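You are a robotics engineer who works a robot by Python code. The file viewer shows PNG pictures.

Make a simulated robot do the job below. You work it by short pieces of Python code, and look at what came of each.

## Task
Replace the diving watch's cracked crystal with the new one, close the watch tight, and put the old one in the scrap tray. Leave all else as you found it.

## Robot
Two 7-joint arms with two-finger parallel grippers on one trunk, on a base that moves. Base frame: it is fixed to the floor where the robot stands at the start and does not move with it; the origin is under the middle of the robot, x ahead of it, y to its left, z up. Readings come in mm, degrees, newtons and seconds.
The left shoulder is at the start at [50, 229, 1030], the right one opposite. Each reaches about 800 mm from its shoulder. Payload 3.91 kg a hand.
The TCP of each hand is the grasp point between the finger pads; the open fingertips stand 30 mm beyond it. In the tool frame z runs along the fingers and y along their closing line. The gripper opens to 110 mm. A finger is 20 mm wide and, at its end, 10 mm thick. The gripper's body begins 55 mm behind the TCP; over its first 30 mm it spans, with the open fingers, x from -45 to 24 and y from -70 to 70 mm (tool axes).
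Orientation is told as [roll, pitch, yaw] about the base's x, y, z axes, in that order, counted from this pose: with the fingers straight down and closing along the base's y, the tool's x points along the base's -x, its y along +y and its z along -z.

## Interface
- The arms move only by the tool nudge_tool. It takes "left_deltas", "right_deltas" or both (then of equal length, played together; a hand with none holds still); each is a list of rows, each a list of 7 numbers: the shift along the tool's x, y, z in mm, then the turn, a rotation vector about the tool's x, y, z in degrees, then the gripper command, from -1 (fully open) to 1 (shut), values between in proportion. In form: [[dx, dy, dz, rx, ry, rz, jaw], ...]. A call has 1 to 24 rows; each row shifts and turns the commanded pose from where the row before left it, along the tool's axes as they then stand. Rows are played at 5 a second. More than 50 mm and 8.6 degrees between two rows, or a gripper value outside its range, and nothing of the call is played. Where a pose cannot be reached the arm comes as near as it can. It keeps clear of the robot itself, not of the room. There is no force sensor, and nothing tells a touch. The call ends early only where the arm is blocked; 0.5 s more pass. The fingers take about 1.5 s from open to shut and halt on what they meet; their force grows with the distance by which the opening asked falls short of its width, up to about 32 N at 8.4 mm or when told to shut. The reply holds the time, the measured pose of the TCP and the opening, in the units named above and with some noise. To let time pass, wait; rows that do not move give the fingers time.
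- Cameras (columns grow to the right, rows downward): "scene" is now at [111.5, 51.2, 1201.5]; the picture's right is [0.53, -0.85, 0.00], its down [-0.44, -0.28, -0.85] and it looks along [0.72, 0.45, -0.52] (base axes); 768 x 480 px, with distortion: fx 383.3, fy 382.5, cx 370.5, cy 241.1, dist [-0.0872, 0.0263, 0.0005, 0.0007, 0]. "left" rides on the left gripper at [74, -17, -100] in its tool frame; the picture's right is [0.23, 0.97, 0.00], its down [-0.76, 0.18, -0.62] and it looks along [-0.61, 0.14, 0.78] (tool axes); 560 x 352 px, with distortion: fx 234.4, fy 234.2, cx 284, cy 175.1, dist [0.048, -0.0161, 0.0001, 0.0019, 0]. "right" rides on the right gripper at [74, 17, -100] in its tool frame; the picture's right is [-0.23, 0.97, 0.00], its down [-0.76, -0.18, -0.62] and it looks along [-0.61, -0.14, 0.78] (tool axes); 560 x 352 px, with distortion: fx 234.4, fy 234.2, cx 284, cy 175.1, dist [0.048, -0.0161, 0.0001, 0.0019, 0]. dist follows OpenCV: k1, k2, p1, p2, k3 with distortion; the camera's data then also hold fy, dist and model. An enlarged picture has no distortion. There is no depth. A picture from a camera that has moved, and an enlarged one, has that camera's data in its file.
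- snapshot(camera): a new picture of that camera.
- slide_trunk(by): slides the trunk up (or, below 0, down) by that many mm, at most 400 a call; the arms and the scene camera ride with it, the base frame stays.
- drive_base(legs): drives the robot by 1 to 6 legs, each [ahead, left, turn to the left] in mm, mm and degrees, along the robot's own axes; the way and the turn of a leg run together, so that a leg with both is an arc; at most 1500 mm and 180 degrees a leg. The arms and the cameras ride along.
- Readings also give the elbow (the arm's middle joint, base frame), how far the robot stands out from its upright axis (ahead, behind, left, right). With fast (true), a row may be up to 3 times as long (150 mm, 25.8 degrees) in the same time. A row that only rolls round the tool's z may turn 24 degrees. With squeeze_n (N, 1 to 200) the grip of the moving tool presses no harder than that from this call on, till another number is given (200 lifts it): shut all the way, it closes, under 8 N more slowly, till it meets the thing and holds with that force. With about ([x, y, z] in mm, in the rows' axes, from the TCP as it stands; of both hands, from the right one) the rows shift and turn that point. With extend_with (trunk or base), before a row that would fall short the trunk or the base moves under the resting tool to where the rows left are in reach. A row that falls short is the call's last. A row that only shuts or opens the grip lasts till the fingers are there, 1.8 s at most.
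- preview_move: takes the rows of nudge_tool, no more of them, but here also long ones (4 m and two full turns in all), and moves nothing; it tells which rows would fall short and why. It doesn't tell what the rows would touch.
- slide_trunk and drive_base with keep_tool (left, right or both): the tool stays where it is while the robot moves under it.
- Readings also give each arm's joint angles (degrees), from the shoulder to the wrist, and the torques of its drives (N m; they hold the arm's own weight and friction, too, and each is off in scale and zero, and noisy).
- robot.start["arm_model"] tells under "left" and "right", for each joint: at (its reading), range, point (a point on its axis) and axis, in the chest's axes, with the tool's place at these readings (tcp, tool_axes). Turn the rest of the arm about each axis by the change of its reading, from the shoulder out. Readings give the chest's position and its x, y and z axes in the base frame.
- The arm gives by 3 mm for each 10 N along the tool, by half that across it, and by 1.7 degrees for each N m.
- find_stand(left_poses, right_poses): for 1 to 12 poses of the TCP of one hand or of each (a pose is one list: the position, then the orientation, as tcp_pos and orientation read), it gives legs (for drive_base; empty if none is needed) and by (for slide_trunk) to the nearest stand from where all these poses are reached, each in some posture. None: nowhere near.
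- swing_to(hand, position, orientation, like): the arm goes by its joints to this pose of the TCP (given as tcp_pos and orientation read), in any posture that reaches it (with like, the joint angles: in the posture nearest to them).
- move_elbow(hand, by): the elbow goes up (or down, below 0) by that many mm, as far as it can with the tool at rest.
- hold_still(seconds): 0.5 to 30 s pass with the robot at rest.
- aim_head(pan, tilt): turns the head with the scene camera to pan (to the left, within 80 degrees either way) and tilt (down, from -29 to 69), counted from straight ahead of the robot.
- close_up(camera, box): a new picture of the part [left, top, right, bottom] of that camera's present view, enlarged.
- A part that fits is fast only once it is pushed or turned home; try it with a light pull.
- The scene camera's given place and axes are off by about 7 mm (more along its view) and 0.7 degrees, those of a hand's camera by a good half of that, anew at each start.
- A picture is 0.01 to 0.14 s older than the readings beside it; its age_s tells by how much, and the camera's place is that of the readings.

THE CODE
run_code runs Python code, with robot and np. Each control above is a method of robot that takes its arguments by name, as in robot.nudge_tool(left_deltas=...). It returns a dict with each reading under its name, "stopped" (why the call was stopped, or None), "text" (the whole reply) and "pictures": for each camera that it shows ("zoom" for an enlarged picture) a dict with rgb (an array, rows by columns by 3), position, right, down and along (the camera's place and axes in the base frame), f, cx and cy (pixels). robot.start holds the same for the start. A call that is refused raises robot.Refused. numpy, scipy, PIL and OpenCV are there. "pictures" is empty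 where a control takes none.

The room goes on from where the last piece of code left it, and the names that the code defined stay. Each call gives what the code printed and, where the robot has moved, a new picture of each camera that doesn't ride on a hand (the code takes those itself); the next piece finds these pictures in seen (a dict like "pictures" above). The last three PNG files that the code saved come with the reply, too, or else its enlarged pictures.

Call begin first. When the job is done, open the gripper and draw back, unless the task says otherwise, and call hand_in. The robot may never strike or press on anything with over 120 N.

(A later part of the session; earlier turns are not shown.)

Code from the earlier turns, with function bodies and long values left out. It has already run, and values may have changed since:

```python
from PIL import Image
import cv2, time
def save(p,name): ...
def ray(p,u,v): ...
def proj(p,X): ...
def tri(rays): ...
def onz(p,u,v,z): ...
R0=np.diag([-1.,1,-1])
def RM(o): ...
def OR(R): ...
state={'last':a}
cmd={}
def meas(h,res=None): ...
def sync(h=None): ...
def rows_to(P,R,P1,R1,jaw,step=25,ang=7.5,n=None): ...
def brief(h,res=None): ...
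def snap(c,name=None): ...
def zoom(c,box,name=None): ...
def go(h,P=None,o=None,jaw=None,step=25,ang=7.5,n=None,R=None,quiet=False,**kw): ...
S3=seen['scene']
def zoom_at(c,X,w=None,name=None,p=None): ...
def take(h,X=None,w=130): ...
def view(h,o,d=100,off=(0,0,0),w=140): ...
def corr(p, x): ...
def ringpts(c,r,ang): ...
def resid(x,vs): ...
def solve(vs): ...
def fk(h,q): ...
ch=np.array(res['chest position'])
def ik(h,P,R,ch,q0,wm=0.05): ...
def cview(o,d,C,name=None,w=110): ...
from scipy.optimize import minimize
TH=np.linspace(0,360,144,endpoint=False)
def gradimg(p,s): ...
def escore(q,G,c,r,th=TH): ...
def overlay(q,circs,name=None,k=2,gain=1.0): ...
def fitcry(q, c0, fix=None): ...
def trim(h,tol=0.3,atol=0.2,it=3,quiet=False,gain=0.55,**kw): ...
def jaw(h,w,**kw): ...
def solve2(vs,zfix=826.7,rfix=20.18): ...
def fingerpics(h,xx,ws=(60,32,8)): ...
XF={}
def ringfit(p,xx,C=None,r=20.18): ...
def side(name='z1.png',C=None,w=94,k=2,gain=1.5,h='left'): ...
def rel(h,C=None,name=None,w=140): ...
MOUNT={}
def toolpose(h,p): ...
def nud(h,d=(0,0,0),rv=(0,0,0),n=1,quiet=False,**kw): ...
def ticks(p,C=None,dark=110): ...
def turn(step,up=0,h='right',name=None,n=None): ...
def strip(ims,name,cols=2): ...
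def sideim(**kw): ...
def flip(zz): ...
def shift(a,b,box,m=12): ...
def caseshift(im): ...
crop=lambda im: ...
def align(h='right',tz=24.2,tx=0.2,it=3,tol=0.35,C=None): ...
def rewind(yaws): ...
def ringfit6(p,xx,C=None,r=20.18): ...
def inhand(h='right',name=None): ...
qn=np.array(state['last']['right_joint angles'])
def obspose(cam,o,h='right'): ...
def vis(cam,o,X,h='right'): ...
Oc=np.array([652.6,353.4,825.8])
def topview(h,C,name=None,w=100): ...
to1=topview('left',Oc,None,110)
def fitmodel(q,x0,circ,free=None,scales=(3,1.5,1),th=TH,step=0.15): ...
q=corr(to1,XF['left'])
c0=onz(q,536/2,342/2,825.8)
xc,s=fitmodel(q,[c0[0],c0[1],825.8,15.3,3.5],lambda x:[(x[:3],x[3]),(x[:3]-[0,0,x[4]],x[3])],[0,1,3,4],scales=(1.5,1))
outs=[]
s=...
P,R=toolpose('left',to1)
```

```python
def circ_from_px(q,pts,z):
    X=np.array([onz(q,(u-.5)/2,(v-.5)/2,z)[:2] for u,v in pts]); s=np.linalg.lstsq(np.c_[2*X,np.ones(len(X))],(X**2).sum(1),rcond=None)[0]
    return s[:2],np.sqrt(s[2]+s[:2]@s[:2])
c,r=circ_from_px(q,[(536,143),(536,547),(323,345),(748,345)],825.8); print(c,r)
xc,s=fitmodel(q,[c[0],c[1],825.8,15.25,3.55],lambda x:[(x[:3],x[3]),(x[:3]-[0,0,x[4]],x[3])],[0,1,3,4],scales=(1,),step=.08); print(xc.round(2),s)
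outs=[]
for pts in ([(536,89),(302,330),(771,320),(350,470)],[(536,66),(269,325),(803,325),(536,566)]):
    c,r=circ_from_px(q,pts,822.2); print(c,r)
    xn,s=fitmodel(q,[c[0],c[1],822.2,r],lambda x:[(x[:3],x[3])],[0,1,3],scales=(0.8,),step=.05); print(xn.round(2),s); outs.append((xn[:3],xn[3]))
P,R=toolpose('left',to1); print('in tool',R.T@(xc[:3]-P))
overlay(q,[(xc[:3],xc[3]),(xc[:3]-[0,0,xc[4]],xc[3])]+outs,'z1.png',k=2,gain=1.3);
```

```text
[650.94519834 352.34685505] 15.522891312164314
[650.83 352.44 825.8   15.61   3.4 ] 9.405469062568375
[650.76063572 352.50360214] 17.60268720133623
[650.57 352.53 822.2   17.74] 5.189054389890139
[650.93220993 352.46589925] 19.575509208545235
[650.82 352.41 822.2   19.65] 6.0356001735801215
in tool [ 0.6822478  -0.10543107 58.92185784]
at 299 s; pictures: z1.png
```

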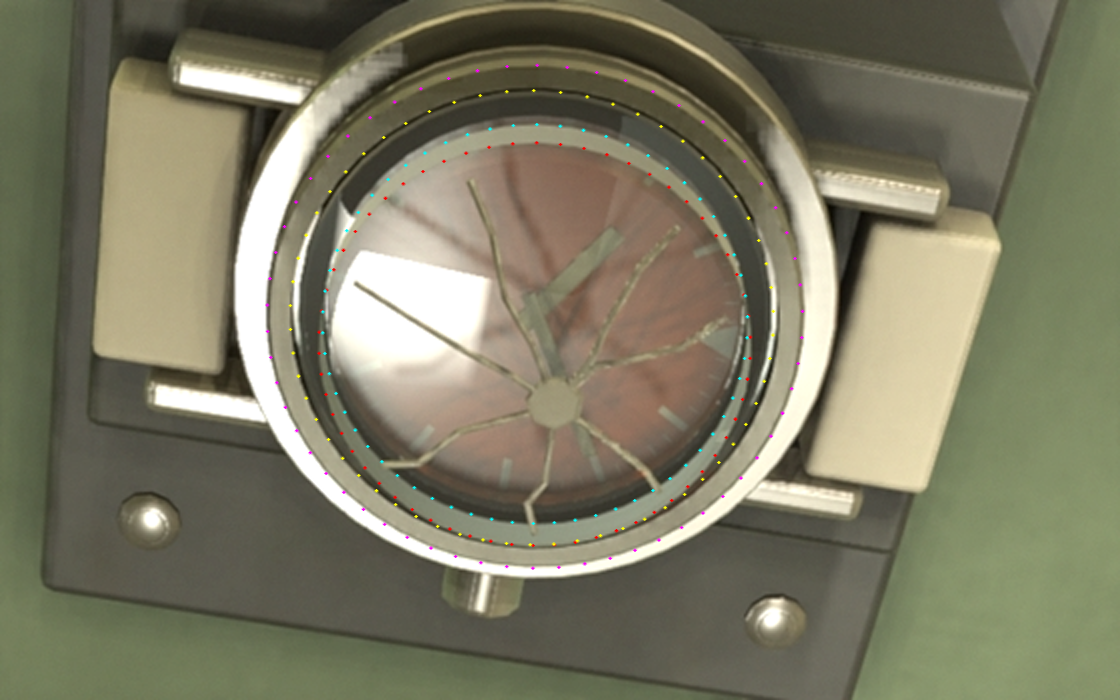

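```python
def toolcam(h,p):
    # picture with camera pose expressed in an upright frame fixed to the tool: X=-x_tool... (x,y,z)=R0@tool
    P,R=toolpose(h,p); q=corr(p,XF[h]); M=R0@R.T; q=dict(q)
    q['position']=M@(q['position']-P)
    for k in ('right','down','along'): q[k]=M@q[k]
    return q
MOD={'cry':[(0,15.55),(-3.5,15.55)],'crycase':[(0,15.55),(-3.5,15.55),(-3.6,19.65)]}
def fitrel(h,p,d0,model,search=1.5,name=None,fixz=False,th=TH,gain=1.4):
    q=toolcam(h,p); c0=R0@np.array(d0,float); m=MOD[model] if isinstance(model,str) else model
    circ=lambda x:[(x[:3]+[0,0,dz],r) for dz,r in m]
    G=gradimg(q,1.5); best=(-1,None); cam=q['position']
    for dz in ([0] if fixz else (-2,0,2)):
      cz=c0+(c0-cam)*dz/(c0[2]-cam[2])
      for dx in np.arange(-search,search+.01,.4):
        for dy in np.arange(-search,search+.01,.4):
            c=cz+[dx,dy,0]; s=sum(escore(q,G,cc,r,th[::3]) for cc,r in circ(c))
            if s>best[0]: best=(s,c)
    x,s=fitmodel(q,best[1],circ,[0,1] if fixz else None,scales=(1.5,0.9),th=th,step=.15)
    if name: overlay(q,circ(x),name,k=2,gain=gain)
    d=R0@x; print(' ',model if isinstance(model,str) else 'model','in tool',d.round(2),'score',round(s,1)); return d
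def tv(h,d0,w=105):
    time.sleep(.25)
    p=snap(h); q=toolcam(h,p); u,v=proj(q,R0@np.array(d0,float))[0]; hh=w*352/560
    l=min(max(u-w/2,0),560-w); t=min(max(v-hh/2,0),352-hh)
    return zoom(h,[l,t,l+w,t+hh])
d=fitrel('left',to1,[0.7,-0.1,59],'crycase')
print(jaw('left',42))
nud('left',[d[0],d[1],d[2]-34],n=4)
zz=tv('left',[0,0,34],120); d=fitrel('left',zz,[0,0,34],'crycase',name='z2.png')
sr=side('z1.png',C=Oc,h='right',w=130,gain=1.2)
```

```text
crycase in tool [ 0.84 -0.15 58.56] score 15.4
41.7
left t 300.9 pos [652.7, 353.9, 861.7] ori [0.0, -0.1, -90.3] w 41.7 q [103.2, 40.2, -99.8, 128.0, 97.4, -82.9, -4.0] stop None
  crycase in tool [-0.27 -0.25 35.41] score 15.4
at 301 s; pictures: scene, z2.png, z1.png
```

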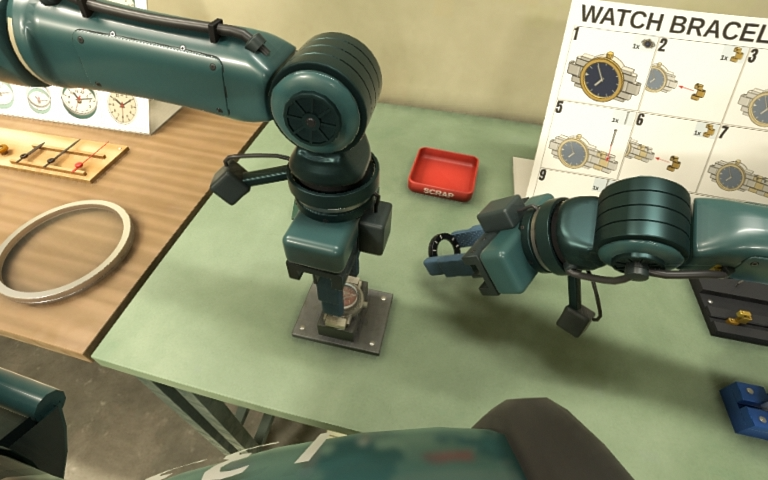

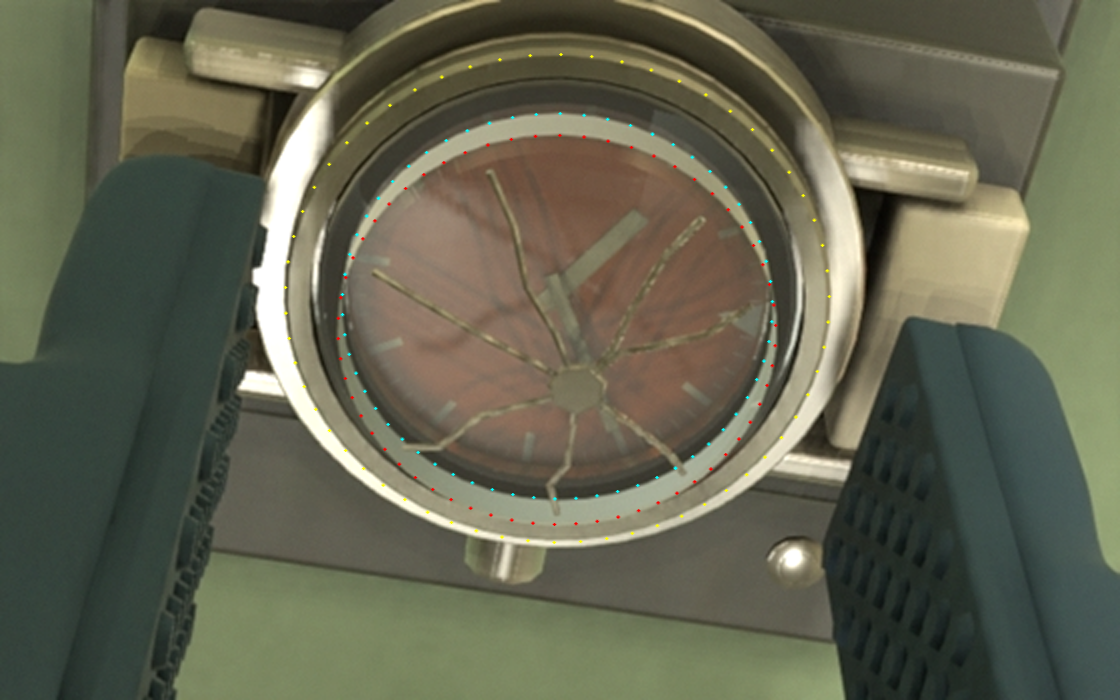

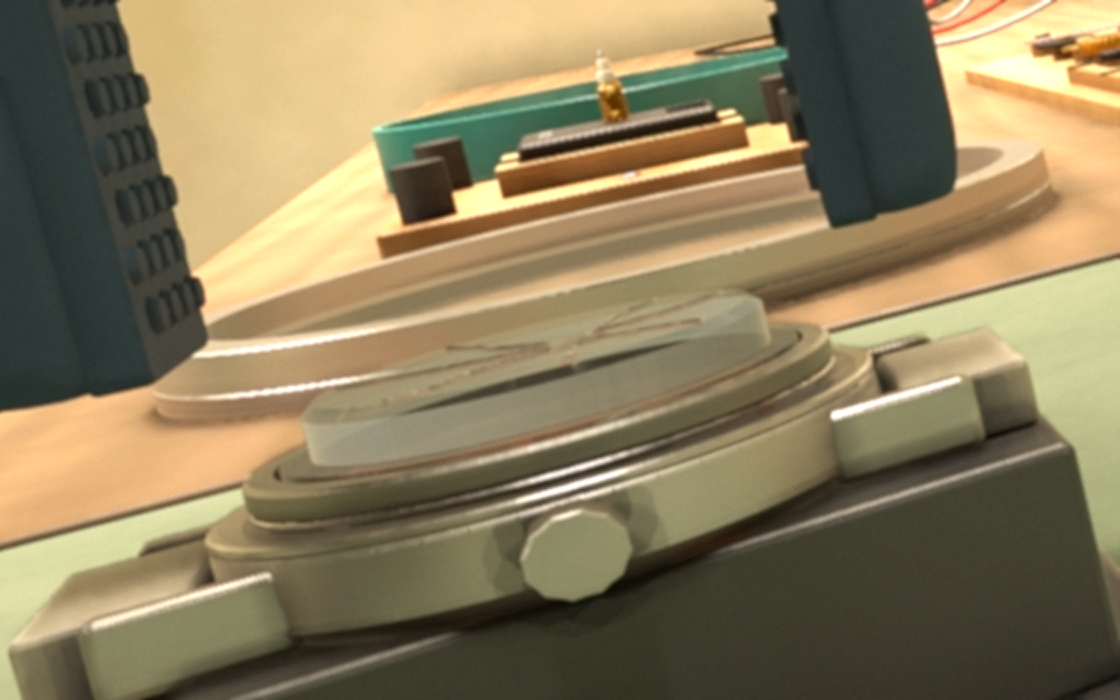

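```python
def sidept(zz,h,u,v,axis,val,k=2):
    H,Wd=zz['rgb'].shape[:2]; uu=Wd-1-(u-.5)/k; vv=H-1-(v-.5)/k
    o,dd=ray(corr(zz,XF[h]),uu,vv); return o+dd*(val-o[axis])/dd[axis]
def sideover(zz,h,circs,pts=(),name='z1.png',gain=1.2):
    q=corr(zz,XF[h]); im=overlay(q,circs,None,k=2,gain=gain)
    for X in pts:
        u,v=proj(q,np.array(X))[0]; cv2.circle(im,(int(u*2+1),int(v*2+1)),2,(0,255,0),-1)
    Image.fromarray(im[::-1,::-1]).save(name)
for nm,(u,v,y) in dict(Lnear=(155,383,-9.8),Lfar=(207,342,9.8),Rnear=(832,227,-9.8),cL=(302,418,-1),cR=(763,304,1),cLb=(312,463,-1),cRb=(771,341,1),nL=(243,490,-1),nR=(829,334,1)).items():
    print(nm,sidept(sr,'right',u,v,1,353.2+y).round(2))
```

```text
Lnear [630.64 343.4  831.49]
Lfar [630.36 363.   831.51]
Rnear [673.68 343.4  831.39]
cL [636.47 352.2  825.09]
cR [667.45 354.2  824.84]
cLb [636.32 352.2  821.4 ]
cRb [667.36 354.2  821.46]
nL [632.02 352.2  820.68]
nR [671.65 354.2  820.77]
at 301 s; pictures: none, as the robot has not moved
```

```python
nud('left',[-0.6,-0.2,8.8],n=3)
zz=tv('left',[0,0,26.5],120); d=fitrel('left',zz,[0,0,26.5],'crycase',name='z2.png')
sr=side('z1.png',C=Oc,h='right',w=130,gain=1.2)
```

```text
left t 301.8 pos [651.6, 353.9, 853.7] ori [-0.1, -0.2, -90.3] w 41.7 q [102.2, 40.1, -100.5, 128.3, 95.9, -82.2, -3.6] stop None
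  crycase in tool [ 0.3   0.57 26.79] score 14.9
at 302 s; pictures: scene, z2.png, z1.png
```

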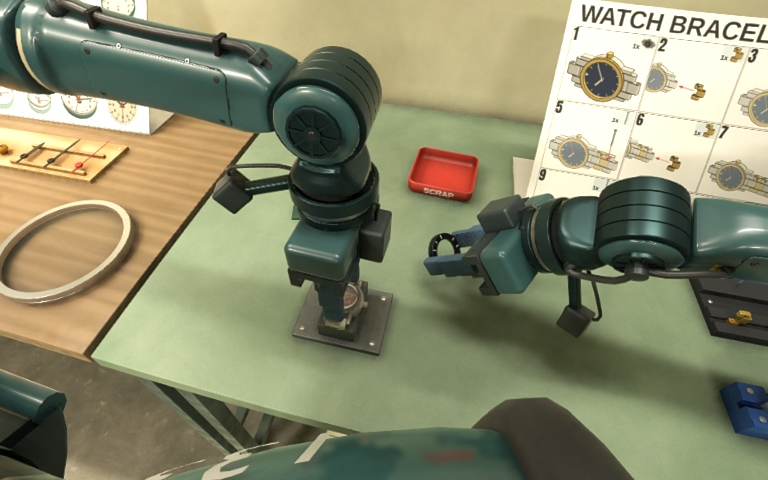

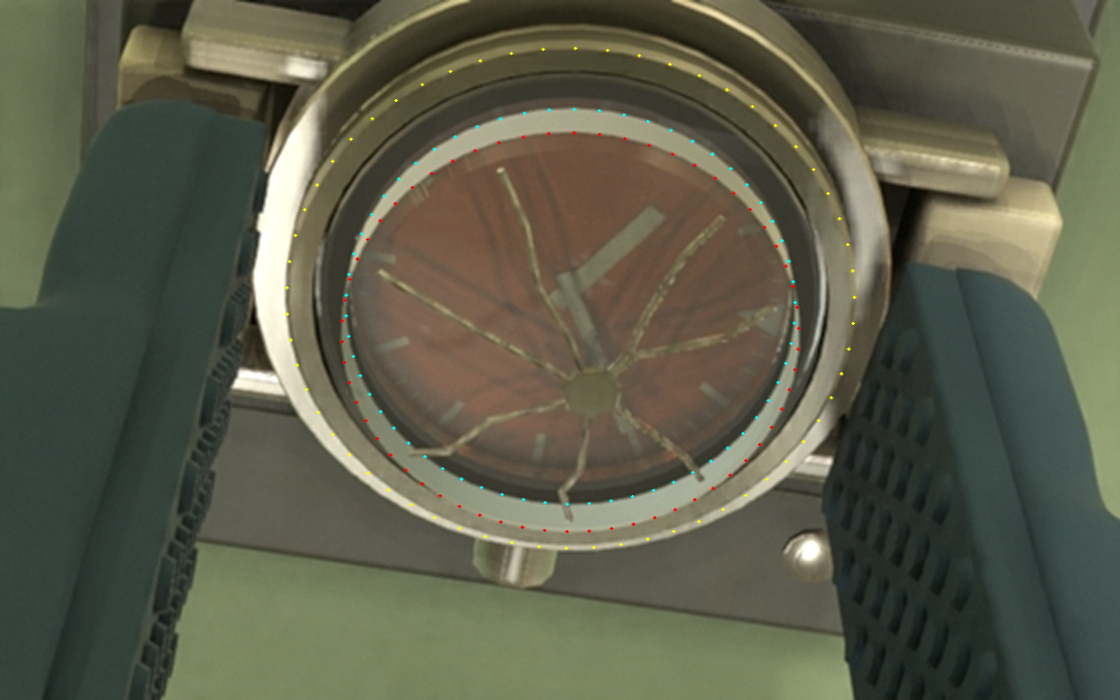

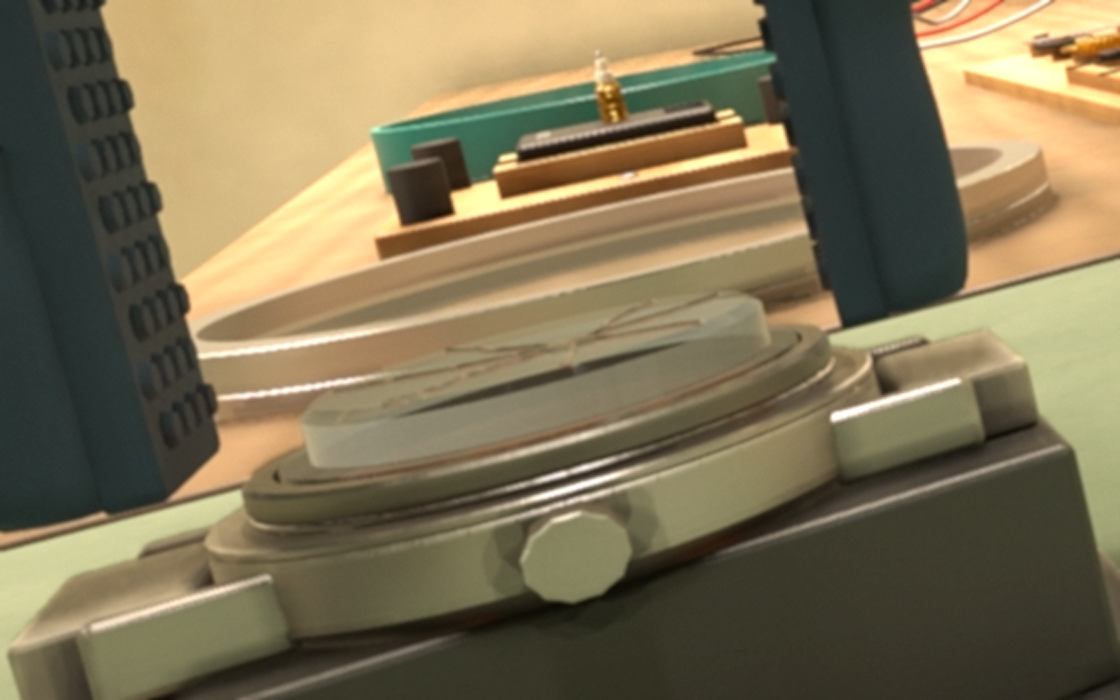

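```python
print(sidept(sr,'right',167,500,1,343.4),sidept(sr,'right',843,327,1,343.4),sidept(sr,'right',312,465,1,352.2))
def alignL(tgt,model,d,it=5,tol=(0.5,0.25,0.2),gain=0.8,w=120):
    tgt=np.array(tgt,float)
    for i in range(it):
        e=d-tgt
        if np.all(np.abs(e)<tol): break
        nud('left',e*gain,n=max(1,int(abs(e[2])/3)),quiet=True)
        g=d-e*gain; zz=tv('left',g,w); d=fitrel('left',zz,g,model,search=1.2)
    return d
d=alignL([0.5,0,25.9],'crycase',d)
print(jaw('left',0,squeeze_n=5))
a=robot.hold_still(seconds=0.6); state['last']=a; brief('left')
zz=tv('left',d,120); d_old=fitrel('left',zz,d,'cry',name='z2.png')
sr=side('z1.png',C=Oc,h='right',w=130,gain=1.2)
```

```text
[629.55206098 343.4        822.81679201] [672.74839225 343.4        822.77995748] [636.3169563  352.2        821.24690214]
  crycase in tool [ 0.75 -0.05 26.16] score 16.0
DEVIATION [0.1 1.2 2.5] 0.4
  crycase in tool [ 0.45 -0.83 26.52] score 16.2
DEVIATION [-1.4  0.8  2.2] 0.4
  crycase in tool [ 0.63 -0.06 25.37] score 15.5
  crycase in tool [ 0.77  0.43 25.83] score 15.7
DEVIATION [-1.4 -0.5  2.1] 0.4
  crycase in tool [ 0.76  0.28 25.96] score 15.5
29.9
left t 306.0 pos [651.4, 353.1, 852.8] ori [0.0, -0.2, -90.3] w 29.9 q [102.1, 40.0, -100.5, 128.2, 95.8, -82.2, -3.6] stop None
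  cry in tool [ 0.75 -0.15 25.99] score 11.4
at 306 s; pictures: scene, z2.png, z1.png
```

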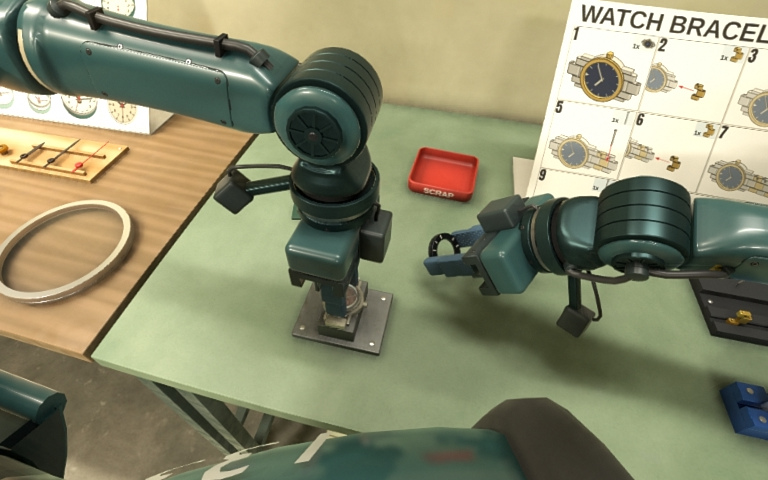

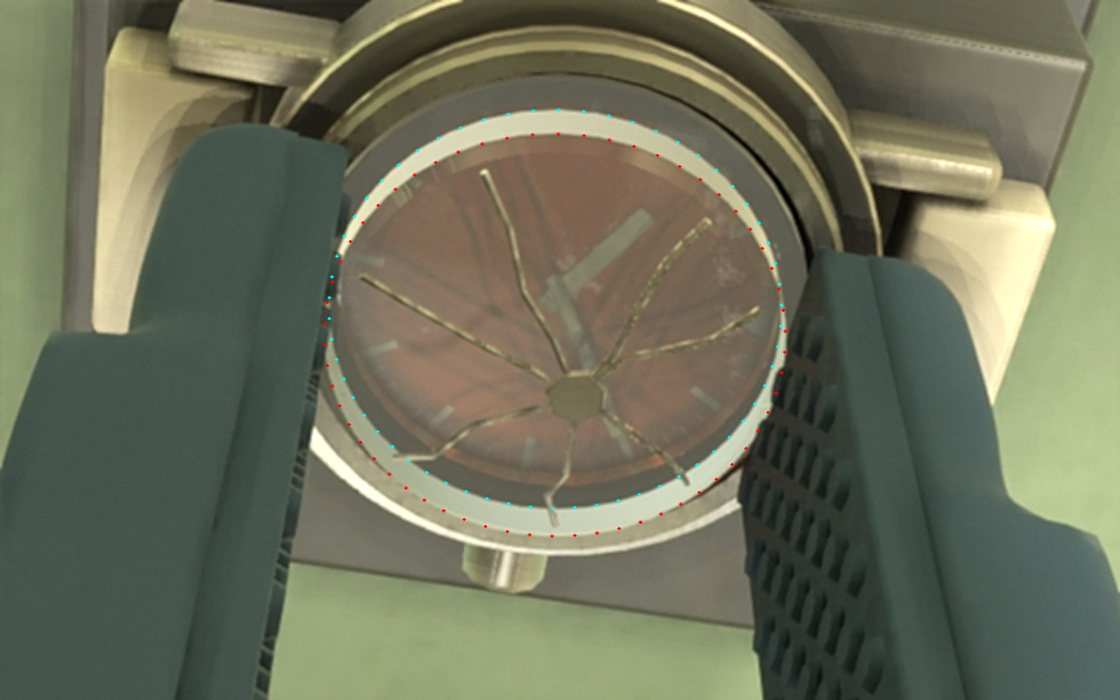

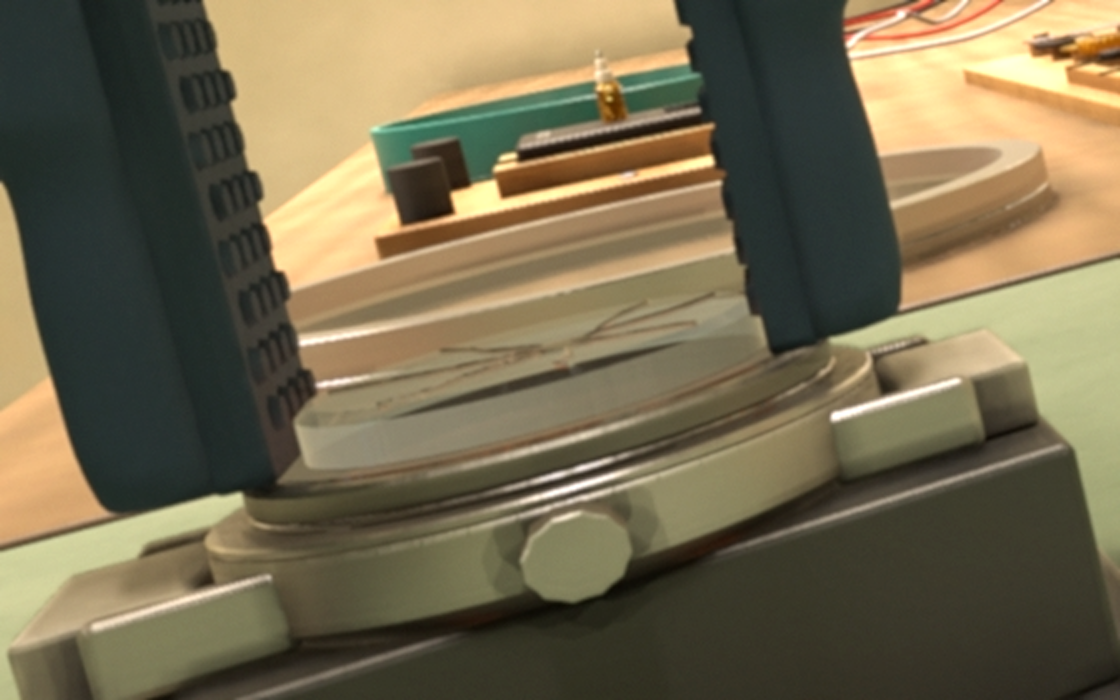

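```python
SEAT=(cmd['left'][0].copy(),cmd['left'][1].copy()); seat_pic=zz; seat_side=sr
ims=[]
for dz in (2,3,5,10):
    nud('left',[0,0,-dz],n=max(1,dz//3),quiet=True)
    zz=tv('left',d_old,120); d=fitrel('left',zz,d_old,'cry',search=0.8); print(state['last']['left_width'])
    ims.append(np.clip(side(None,C=Oc+[0,0,5],h='right',w=150)['rgb']*1.1,0,255).astype(np.uint8)[::-1,::-1])
    if abs(d[2]-d_old[2])>1: break
strip(ims,'z1.png'); save(zz,'z2.png')
```

```text
cry in tool [ 0.56 -0.1  26.32] score 10.4
29.9
  cry in tool [ 0.65 -0.13 26.16] score 10.2
29.9
  cry in tool [ 0.65 -0.12 26.16] score 9.7
29.9
  cry in tool [ 0.63 -0.08 26.18] score 8.3
29.9
at 309 s; pictures: scene, z1.png, z2.png
```

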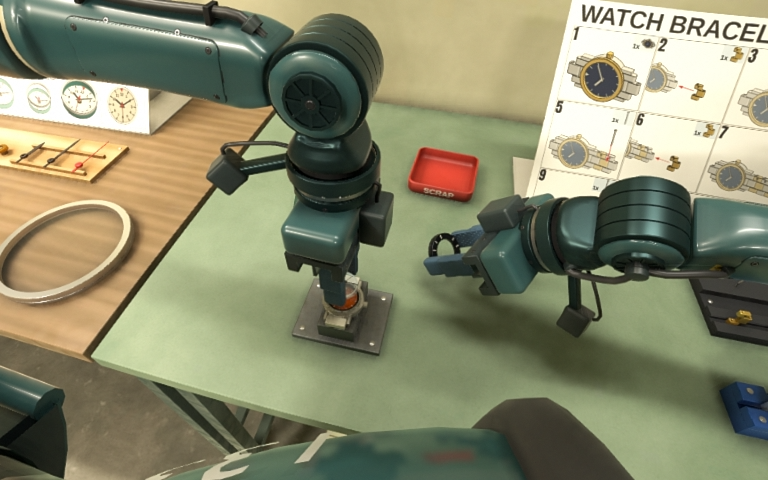

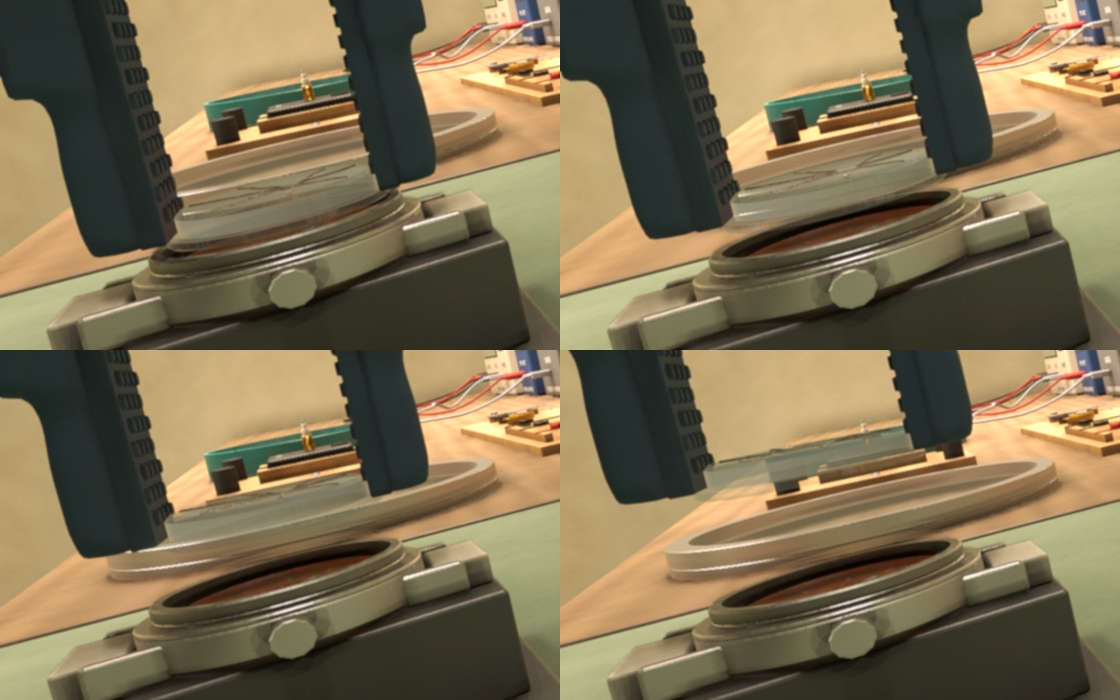

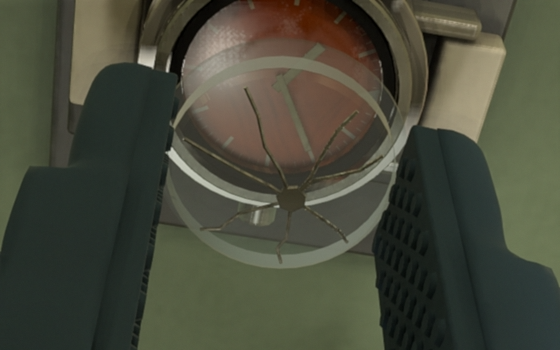

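```python
tr=np.array([onz(S3,u,v,800) for u,v in ((421,147),(479,154),(475,192),(408,181))]); print(tr.round(),tr.mean(0).round())
go('left',[653,355,885],step=8,quiet=True)
go('left',[800,360,880],step=12)
go('left',[912,283,865],step=12)
print(state['last']['left_width'])
pl=snap('left','l.png')
zz=zoom_at('scene',[925,276,810],160,'z1.png')
zr=side('z2.png',C=np.array([915,280,810.]),h='right',w=140,gain=1.1)
```

```text
[[990. 320. 800.]
 [996. 222. 800.]
 [895. 221. 800.]
 [894. 323. 800.]] [944. 272. 800.]
DEVIATION [-2.   1.5  0.4] 0.4
left t 312.3 pos [798.0, 361.5, 880.4] ori [-0.1, -0.2, -90.3] w 29.9 q [101.1, 32.4, -97.6, 94.8, 99.4, -87.7, -29.0] stop None
left t 315.0 pos [911.0, 281.9, 866.0] ori [-0.3, -0.1, -90.3] w 29.9 q [95.1, 5.3, -96.3, 49.2, 97.8, -89.1, -47.0] stop None
29.9
at 315 s; pictures: scene, l.png, z1.png, z2.png
```

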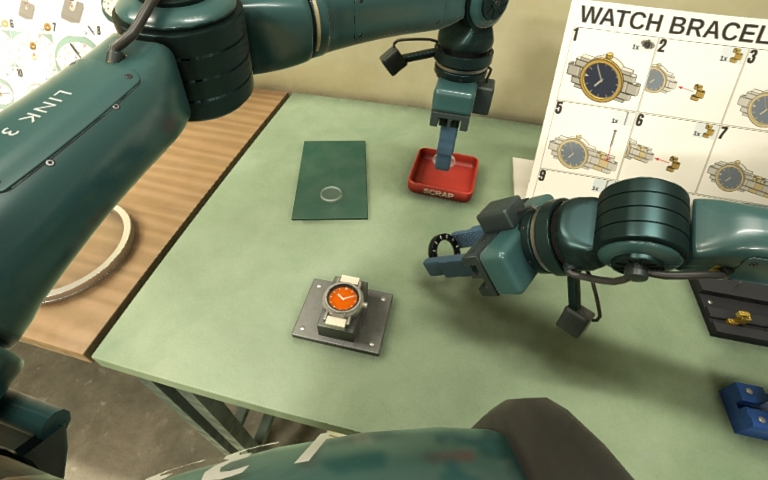

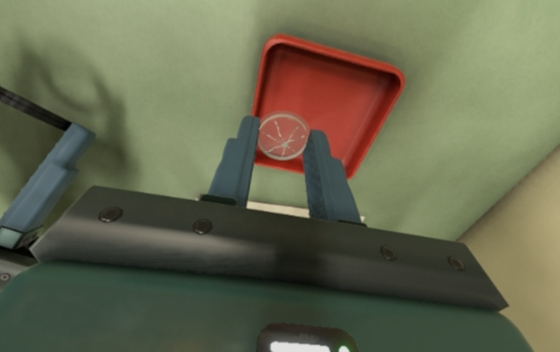

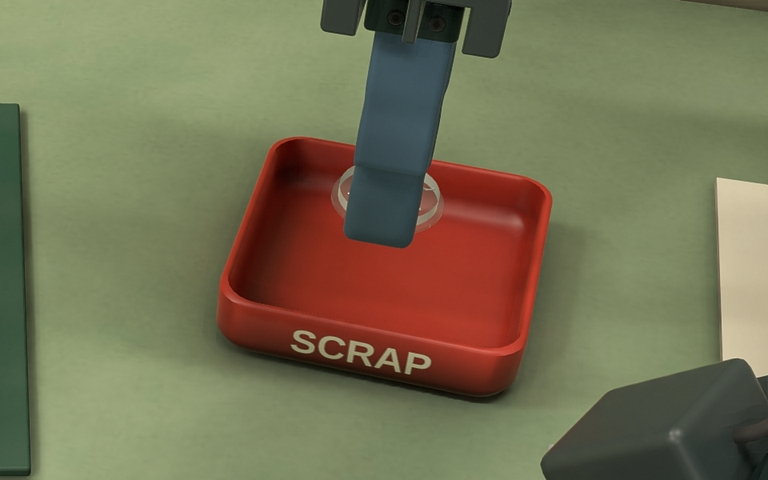

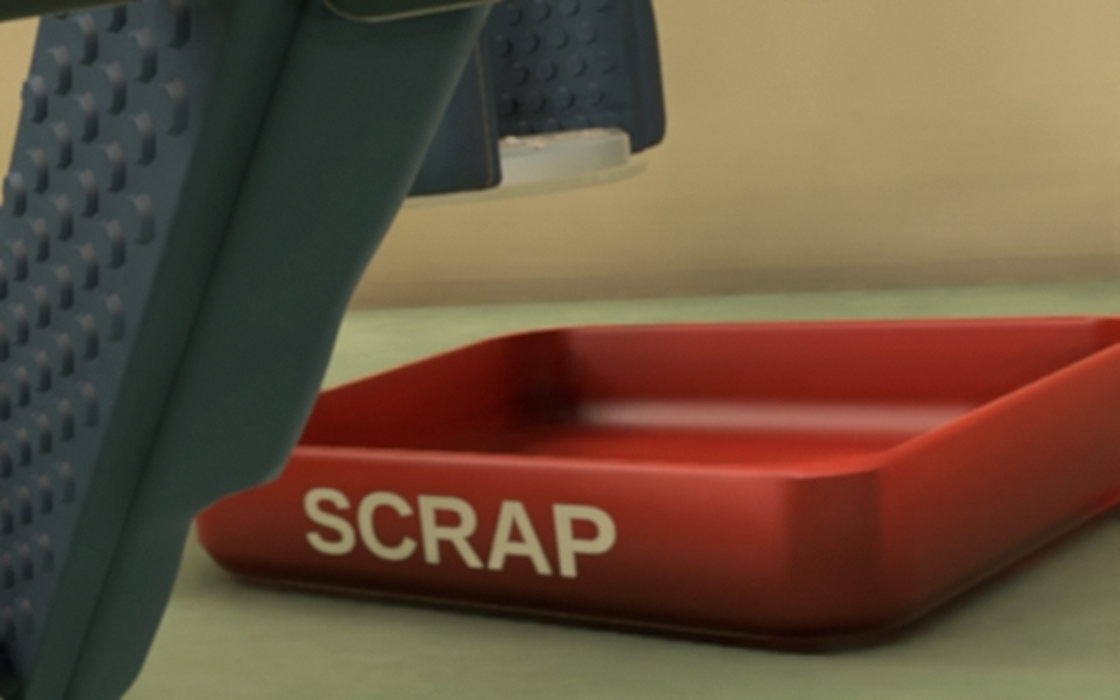

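```python
ql=corr(pl,XF['left']); Zs=zz
for a_,b_ in (((268,35),(222,293)),((407,70),(281,138)),((352,180),(551,184))):
    print(tri([ray(ql,*a_),ray(Zs,*b_)]))
print([onz(ql,u,v,800).round() for u,v in ((266,32),(410,68),(353,182),(246,160))])
for nm,(u,v) in dict(rim=(830,478),bot=(830,650)).items(): print(nm,sidept(zr,'right',u,v,0,893))
print('crystal bottom',sidept(zr,'right',520,192,0,911), SEAT[0])
```

```text
(array([891.11215849, 326.18819765, 804.44047476]), [np.float64(4.330653407639395), np.float64(4.330653407639565)])
(array([985.26003975, 324.27667618, 801.26855973]), [np.float64(5.538202781152791), np.float64(5.538202781152796)])
(array([991.89576738, 224.16710045, 794.62352535]), [np.float64(3.3800962071552814), np.float64(3.380096207155117)])
[array([888., 331., 800.]), array([985., 331., 800.]), array([988., 230., 800.]), array([887., 233., 800.])]
rim [893.         237.87089446 798.94744636]
bot [893.         239.54773249 778.58251256]
crystal bottom [911.         281.65828382 832.40418623] [652.68847552 353.56334172 850.69971991]
at 315 s; pictures: none, as the robot has not moved
```

```python
go('left',[932,281,862],step=10)
go('left',[932,281,821],step=8)
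ims=[]
def lowlook():
    zz=tv('left',d_old,150); d=fitrel('left',zz,d_old,'cry',search=0.8); ims.append(np.clip(zz['rgb']*1.6,0,255).astype(np.uint8)); return d
lowlook()
for i in range(3):
    nud('left',[0,0,1.5]); lowlook()
strip(ims,'z2.png')
zz=zoom_at('scene',[932,281,795],128,'z1.png')
```

```text
DEVIATION [-1.6 -2.1  0.5] 0.4
left t 316.0 pos [930.4, 278.9, 862.5] ori [-0.2, -0.1, -90.3] w 29.9 q [94.0, 0.0, -95.9, 37.7, 97.3, -89.7, -53.0] stop None
DEVIATION [-3.  -1.1  0.9] 0.4
left t 317.7 pos [929.0, 279.9, 821.9] ori [-0.2, -0.1, -90.3] w 29.9 q [90.0, -0.1, -96.3, 37.5, 95.1, -86.3, -53.1] stop None
  cry in tool [ 0.71 -0.15 26.04] score 9.9
left t 318.2 pos [930.4, 280.5, 821.3] ori [-0.1, -0.2, -90.3] w 29.9 q [89.9, -0.1, -96.3, 37.5, 95.0, -86.1, -53.1] stop None
  cry in tool [ 0.67 -0.14 26.07] score 9.7
DEVIATION [-1.3 -1.5  2. ] 0.4
left t 318.7 pos [930.7, 279.5, 820.0] ori [-0.1, -0.2, -90.3] w 29.9 q [90.3, -0.2, -98.7, 37.5, 97.2, -85.0, -53.2] stop None
  cry in tool [ 0.7  -0.14 26.06] score 10.2
DEVIATION [-2.2 -1.8  2.8] 0.4
left t 319.3 pos [929.8, 279.2, 819.3] ori [-0.1, -0.2, -90.3] w 29.9 q [90.2, -0.1, -98.6, 37.6, 97.1, -84.9, -53.1] stop None
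  cry in tool [ 0.68 -0.16 26.07] score 10.3
at 319 s; pictures: scene, z2.png, z1.png
```

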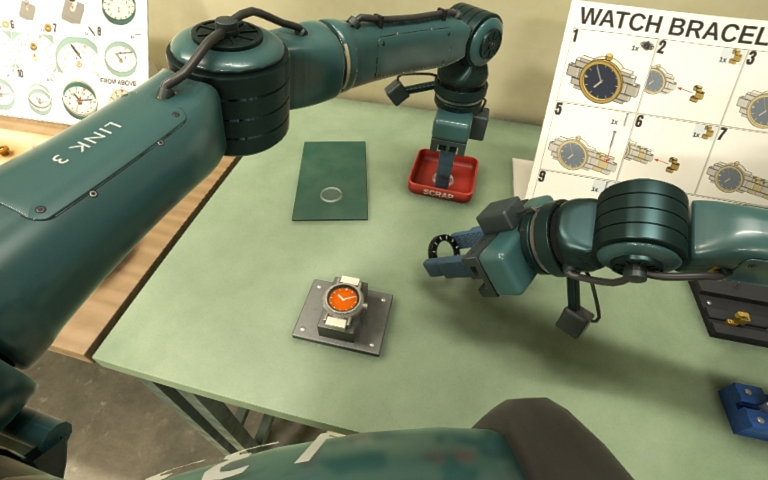

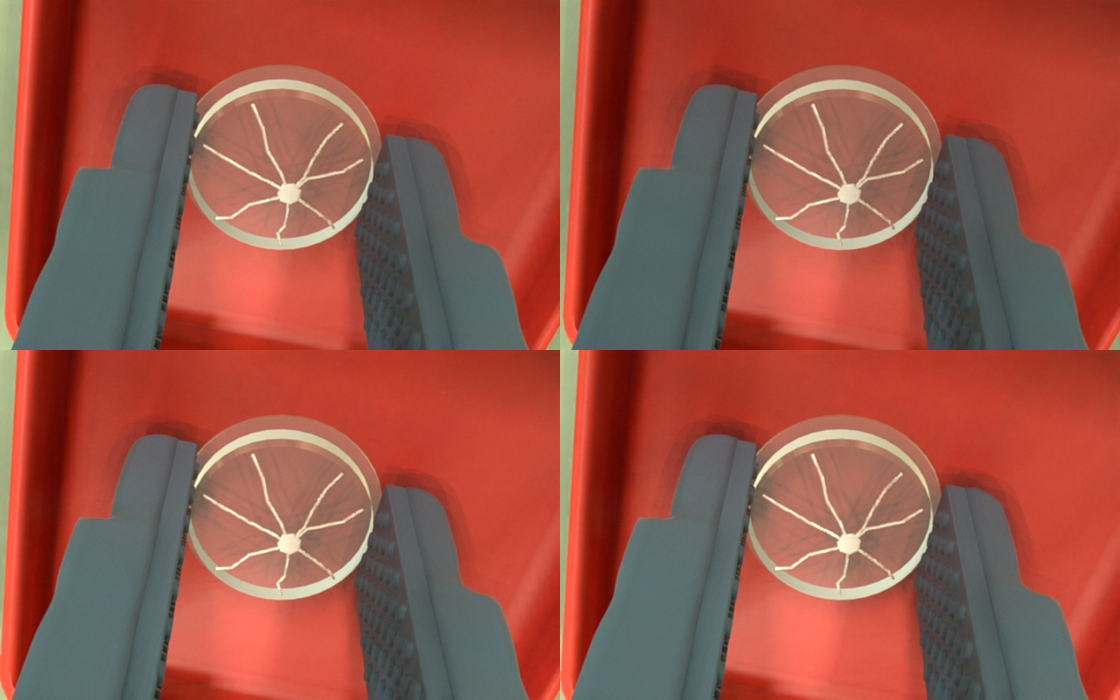

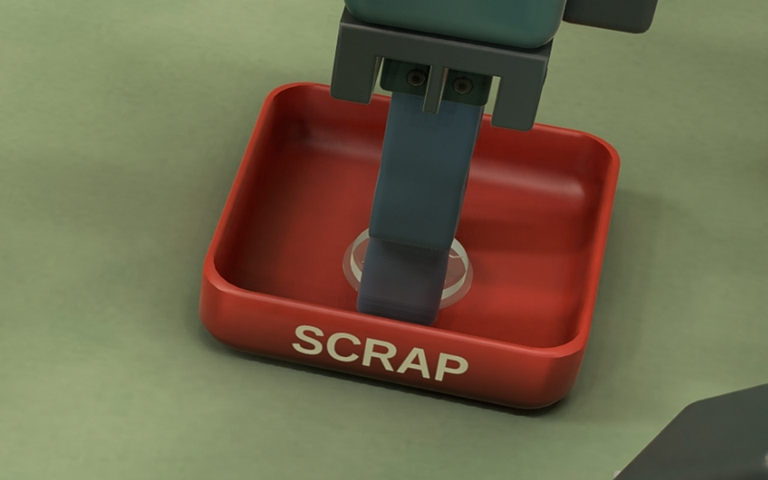

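```python
nud('left',[0,0,-1.5])
print(jaw('left',42))
nud('left',[0,0,-10],n=3)
nud('left',[0,0,-45],n=3)
zz=tv('left',[0,0,80],180); save(zz,'z2.png')
go('left',[846,438,865],step=20)
zz=zoom_at('scene',[932,281,795],128,'z1.png')
```

```text
left t 319.9 pos [930.1, 279.7, 818.2] ori [-0.1, -0.2, -90.3] w 29.9 q [90.2, -0.1, -98.6, 37.7, 97.1, -85.0, -53.0] stop None
42.2
DEVIATION [-1.7 -3.1  1.9] 0.4
left t 321.4 pos [930.3, 277.9, 829.9] ori [-0.1, -0.2, -90.3] w 42.2 q [91.1, -0.3, -98.0, 37.5, 97.2, -86.0, -53.0] stop None
DEVIATION [-0.6 -2.4  1.1] 0.4
left t 322.5 pos [931.4, 278.6, 874.1] ori [-0.1, -0.2, -90.3] w 42.2 q [94.9, -0.4, -95.6, 36.9, 97.6, -90.6, -53.4] stop None
left t 324.6 pos [843.8, 437.8, 864.6] ori [0.0, -0.2, -90.3] w 42.2 q [97.4, 38.3, -97.5, 85.5, 96.1, -87.5, -43.8] stop None
at 325 s; pictures: scene, z2.png, z1.png
```

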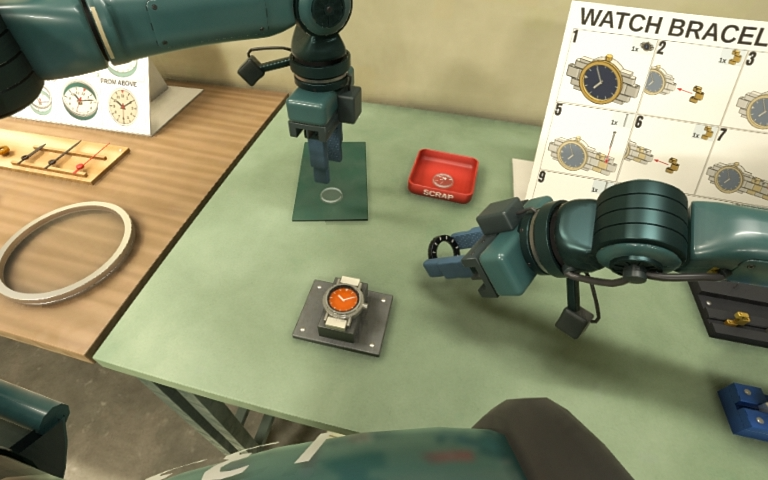

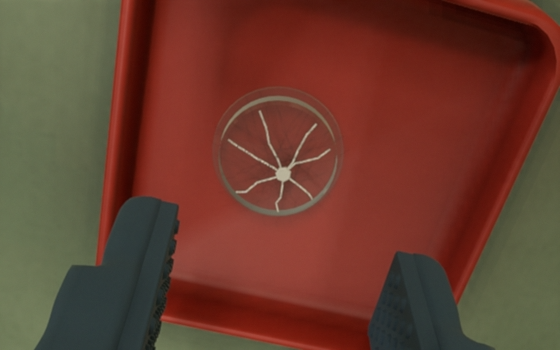

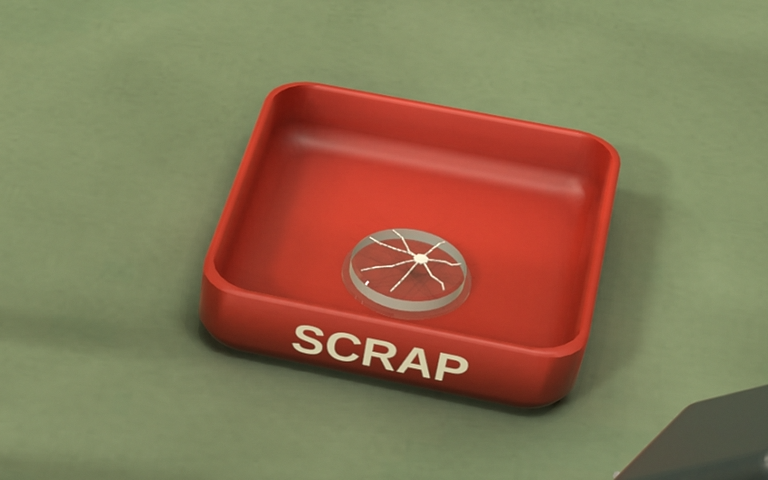

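```python
P,R=meas('left'); g=R.T@(np.array([846,438.4,788.8])-P); print(g)
zz=tv('left',g,110); d=fitrel('left',zz,g,'cry',search=4,name='z0.png')
nud('left',[d[0]-0.5,d[1],d[2]-35],n=5)
g=[0.5,0,35]; zz=tv('left',g,120); d=fitrel('left',zz,g,'cry',search=2.5,name='z2.png')
Nc=np.array([846,438.4,788.5])
zr=side('z1.png',C=Nc,h='right',w=70,gain=1.5)
```

```text
[ 0.87609855  2.19682826 75.79740363]
  cry in tool [ 0.69  1.27 75.62] score 10.0
DEVIATION [-1.9 -1.   1.6] 0.3
left t 326.1 pos [845.4, 437.2, 826.0] ori [-0.1, -0.1, -90.3] w 42.2 q [95.5, 37.5, -100.9, 84.9, 95.2, -83.0, -44.0] stop None
  cry in tool [ 2.39 -0.58 35.81] score 11.9
at 326 s; pictures: scene, z0.png, z2.png, z1.png
```

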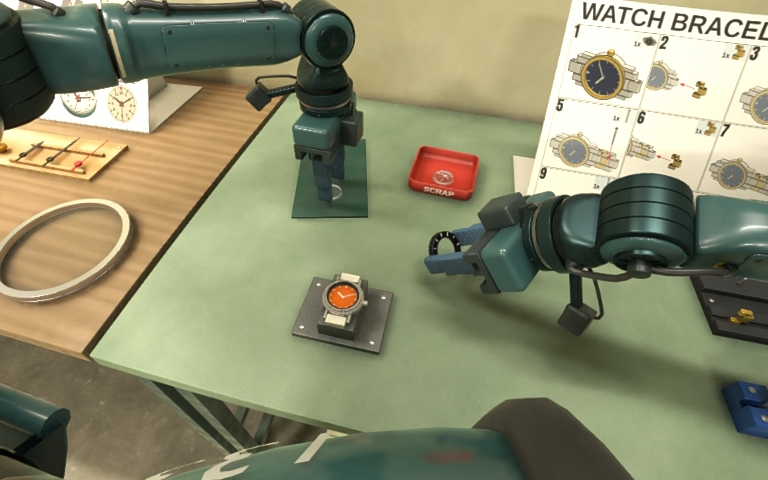

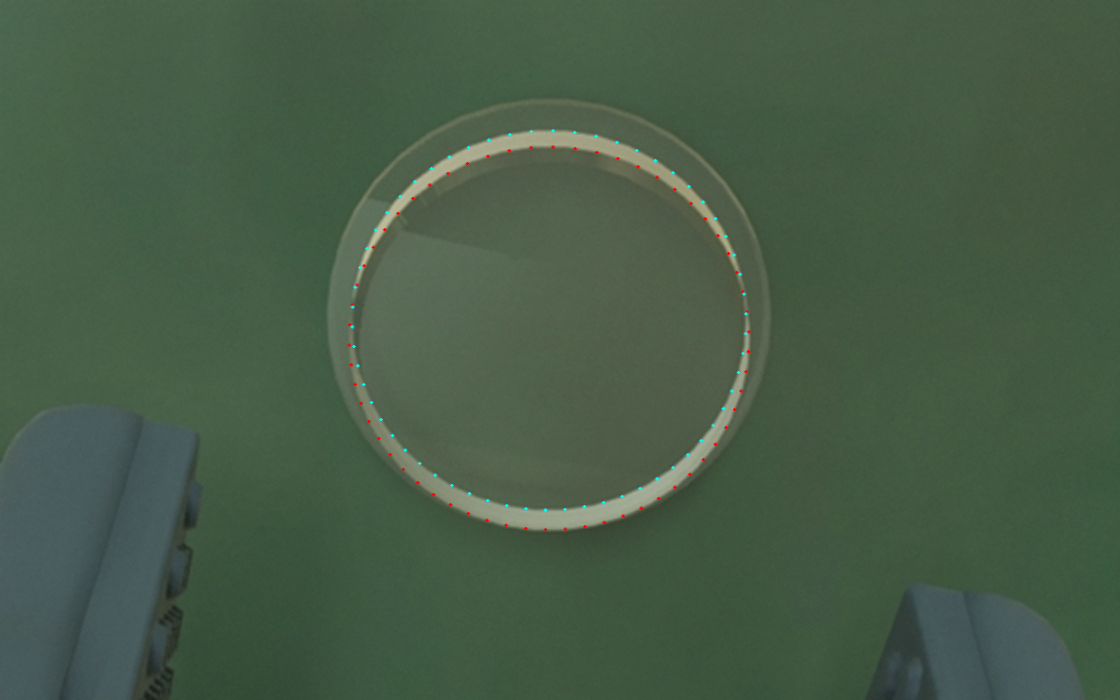

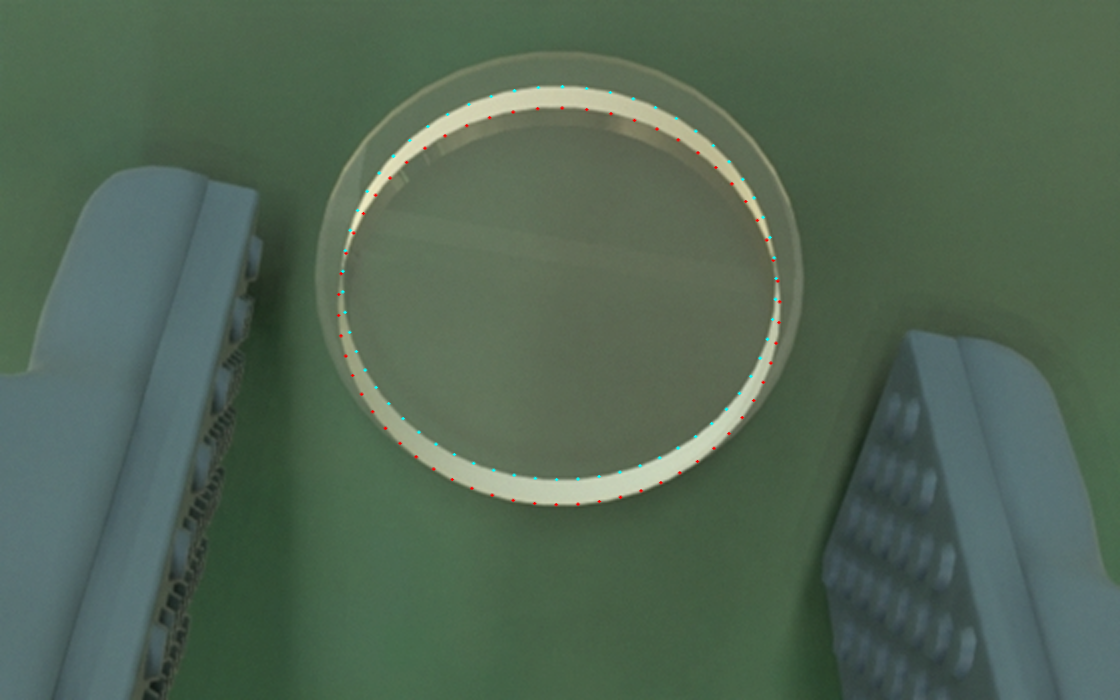

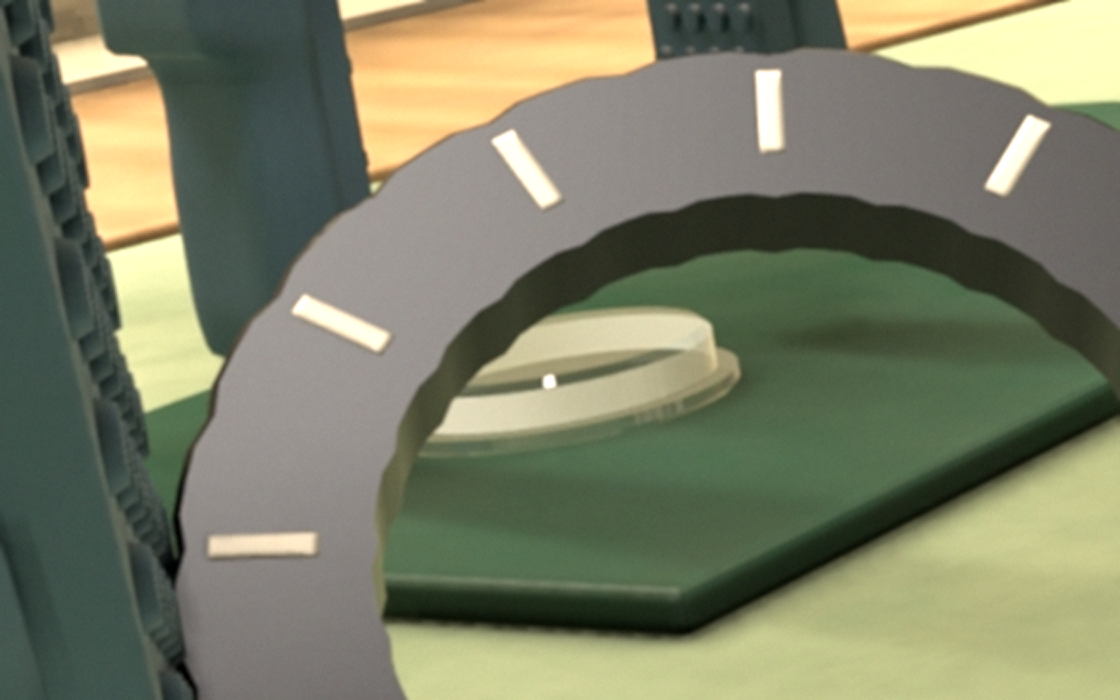

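```python
nud('left',[d[0]-0.6,d[1]+0.1,d[2]-27.0],n=3)
g=[0.6,-0.1,27]; zz=tv('left',g,120); d=fitrel('left',zz,g,'cry',search=2)
d=alignL([0.6,-0.1,26.15],'cry',d,it=6,tol=(0.6,0.5,0.22),gain=0.7)
zz=tv('left',d,120); d=fitrel('left',zz,d,'cry',search=.8,name='z2.png')
zr=side('z1.png',C=Nc,h='right',w=70,gain=1.5)
```

```text
DEVIATION [-1.1 -2.4  2. ] 0.4
left t 326.9 pos [845.7, 437.6, 817.6] ori [-0.1, -0.2, -90.3] w 42.2 q [94.6, 37.8, -101.1, 85.0, 94.6, -82.1, -44.1] stop None
  cry in tool [ 0.29  0.06 27.07] score 12.2
DEVIATION [-1.2 -2.2  2.8] 0.4
  cry in tool [ 0.33  0.11 27.06] score 11.8
  cry in tool [ 0.32  0.03 26.36] score 12.2
  cry in tool [ 0.32  0.03 26.35] score 11.8
at 328 s; pictures: scene, z2.png, z1.png
```

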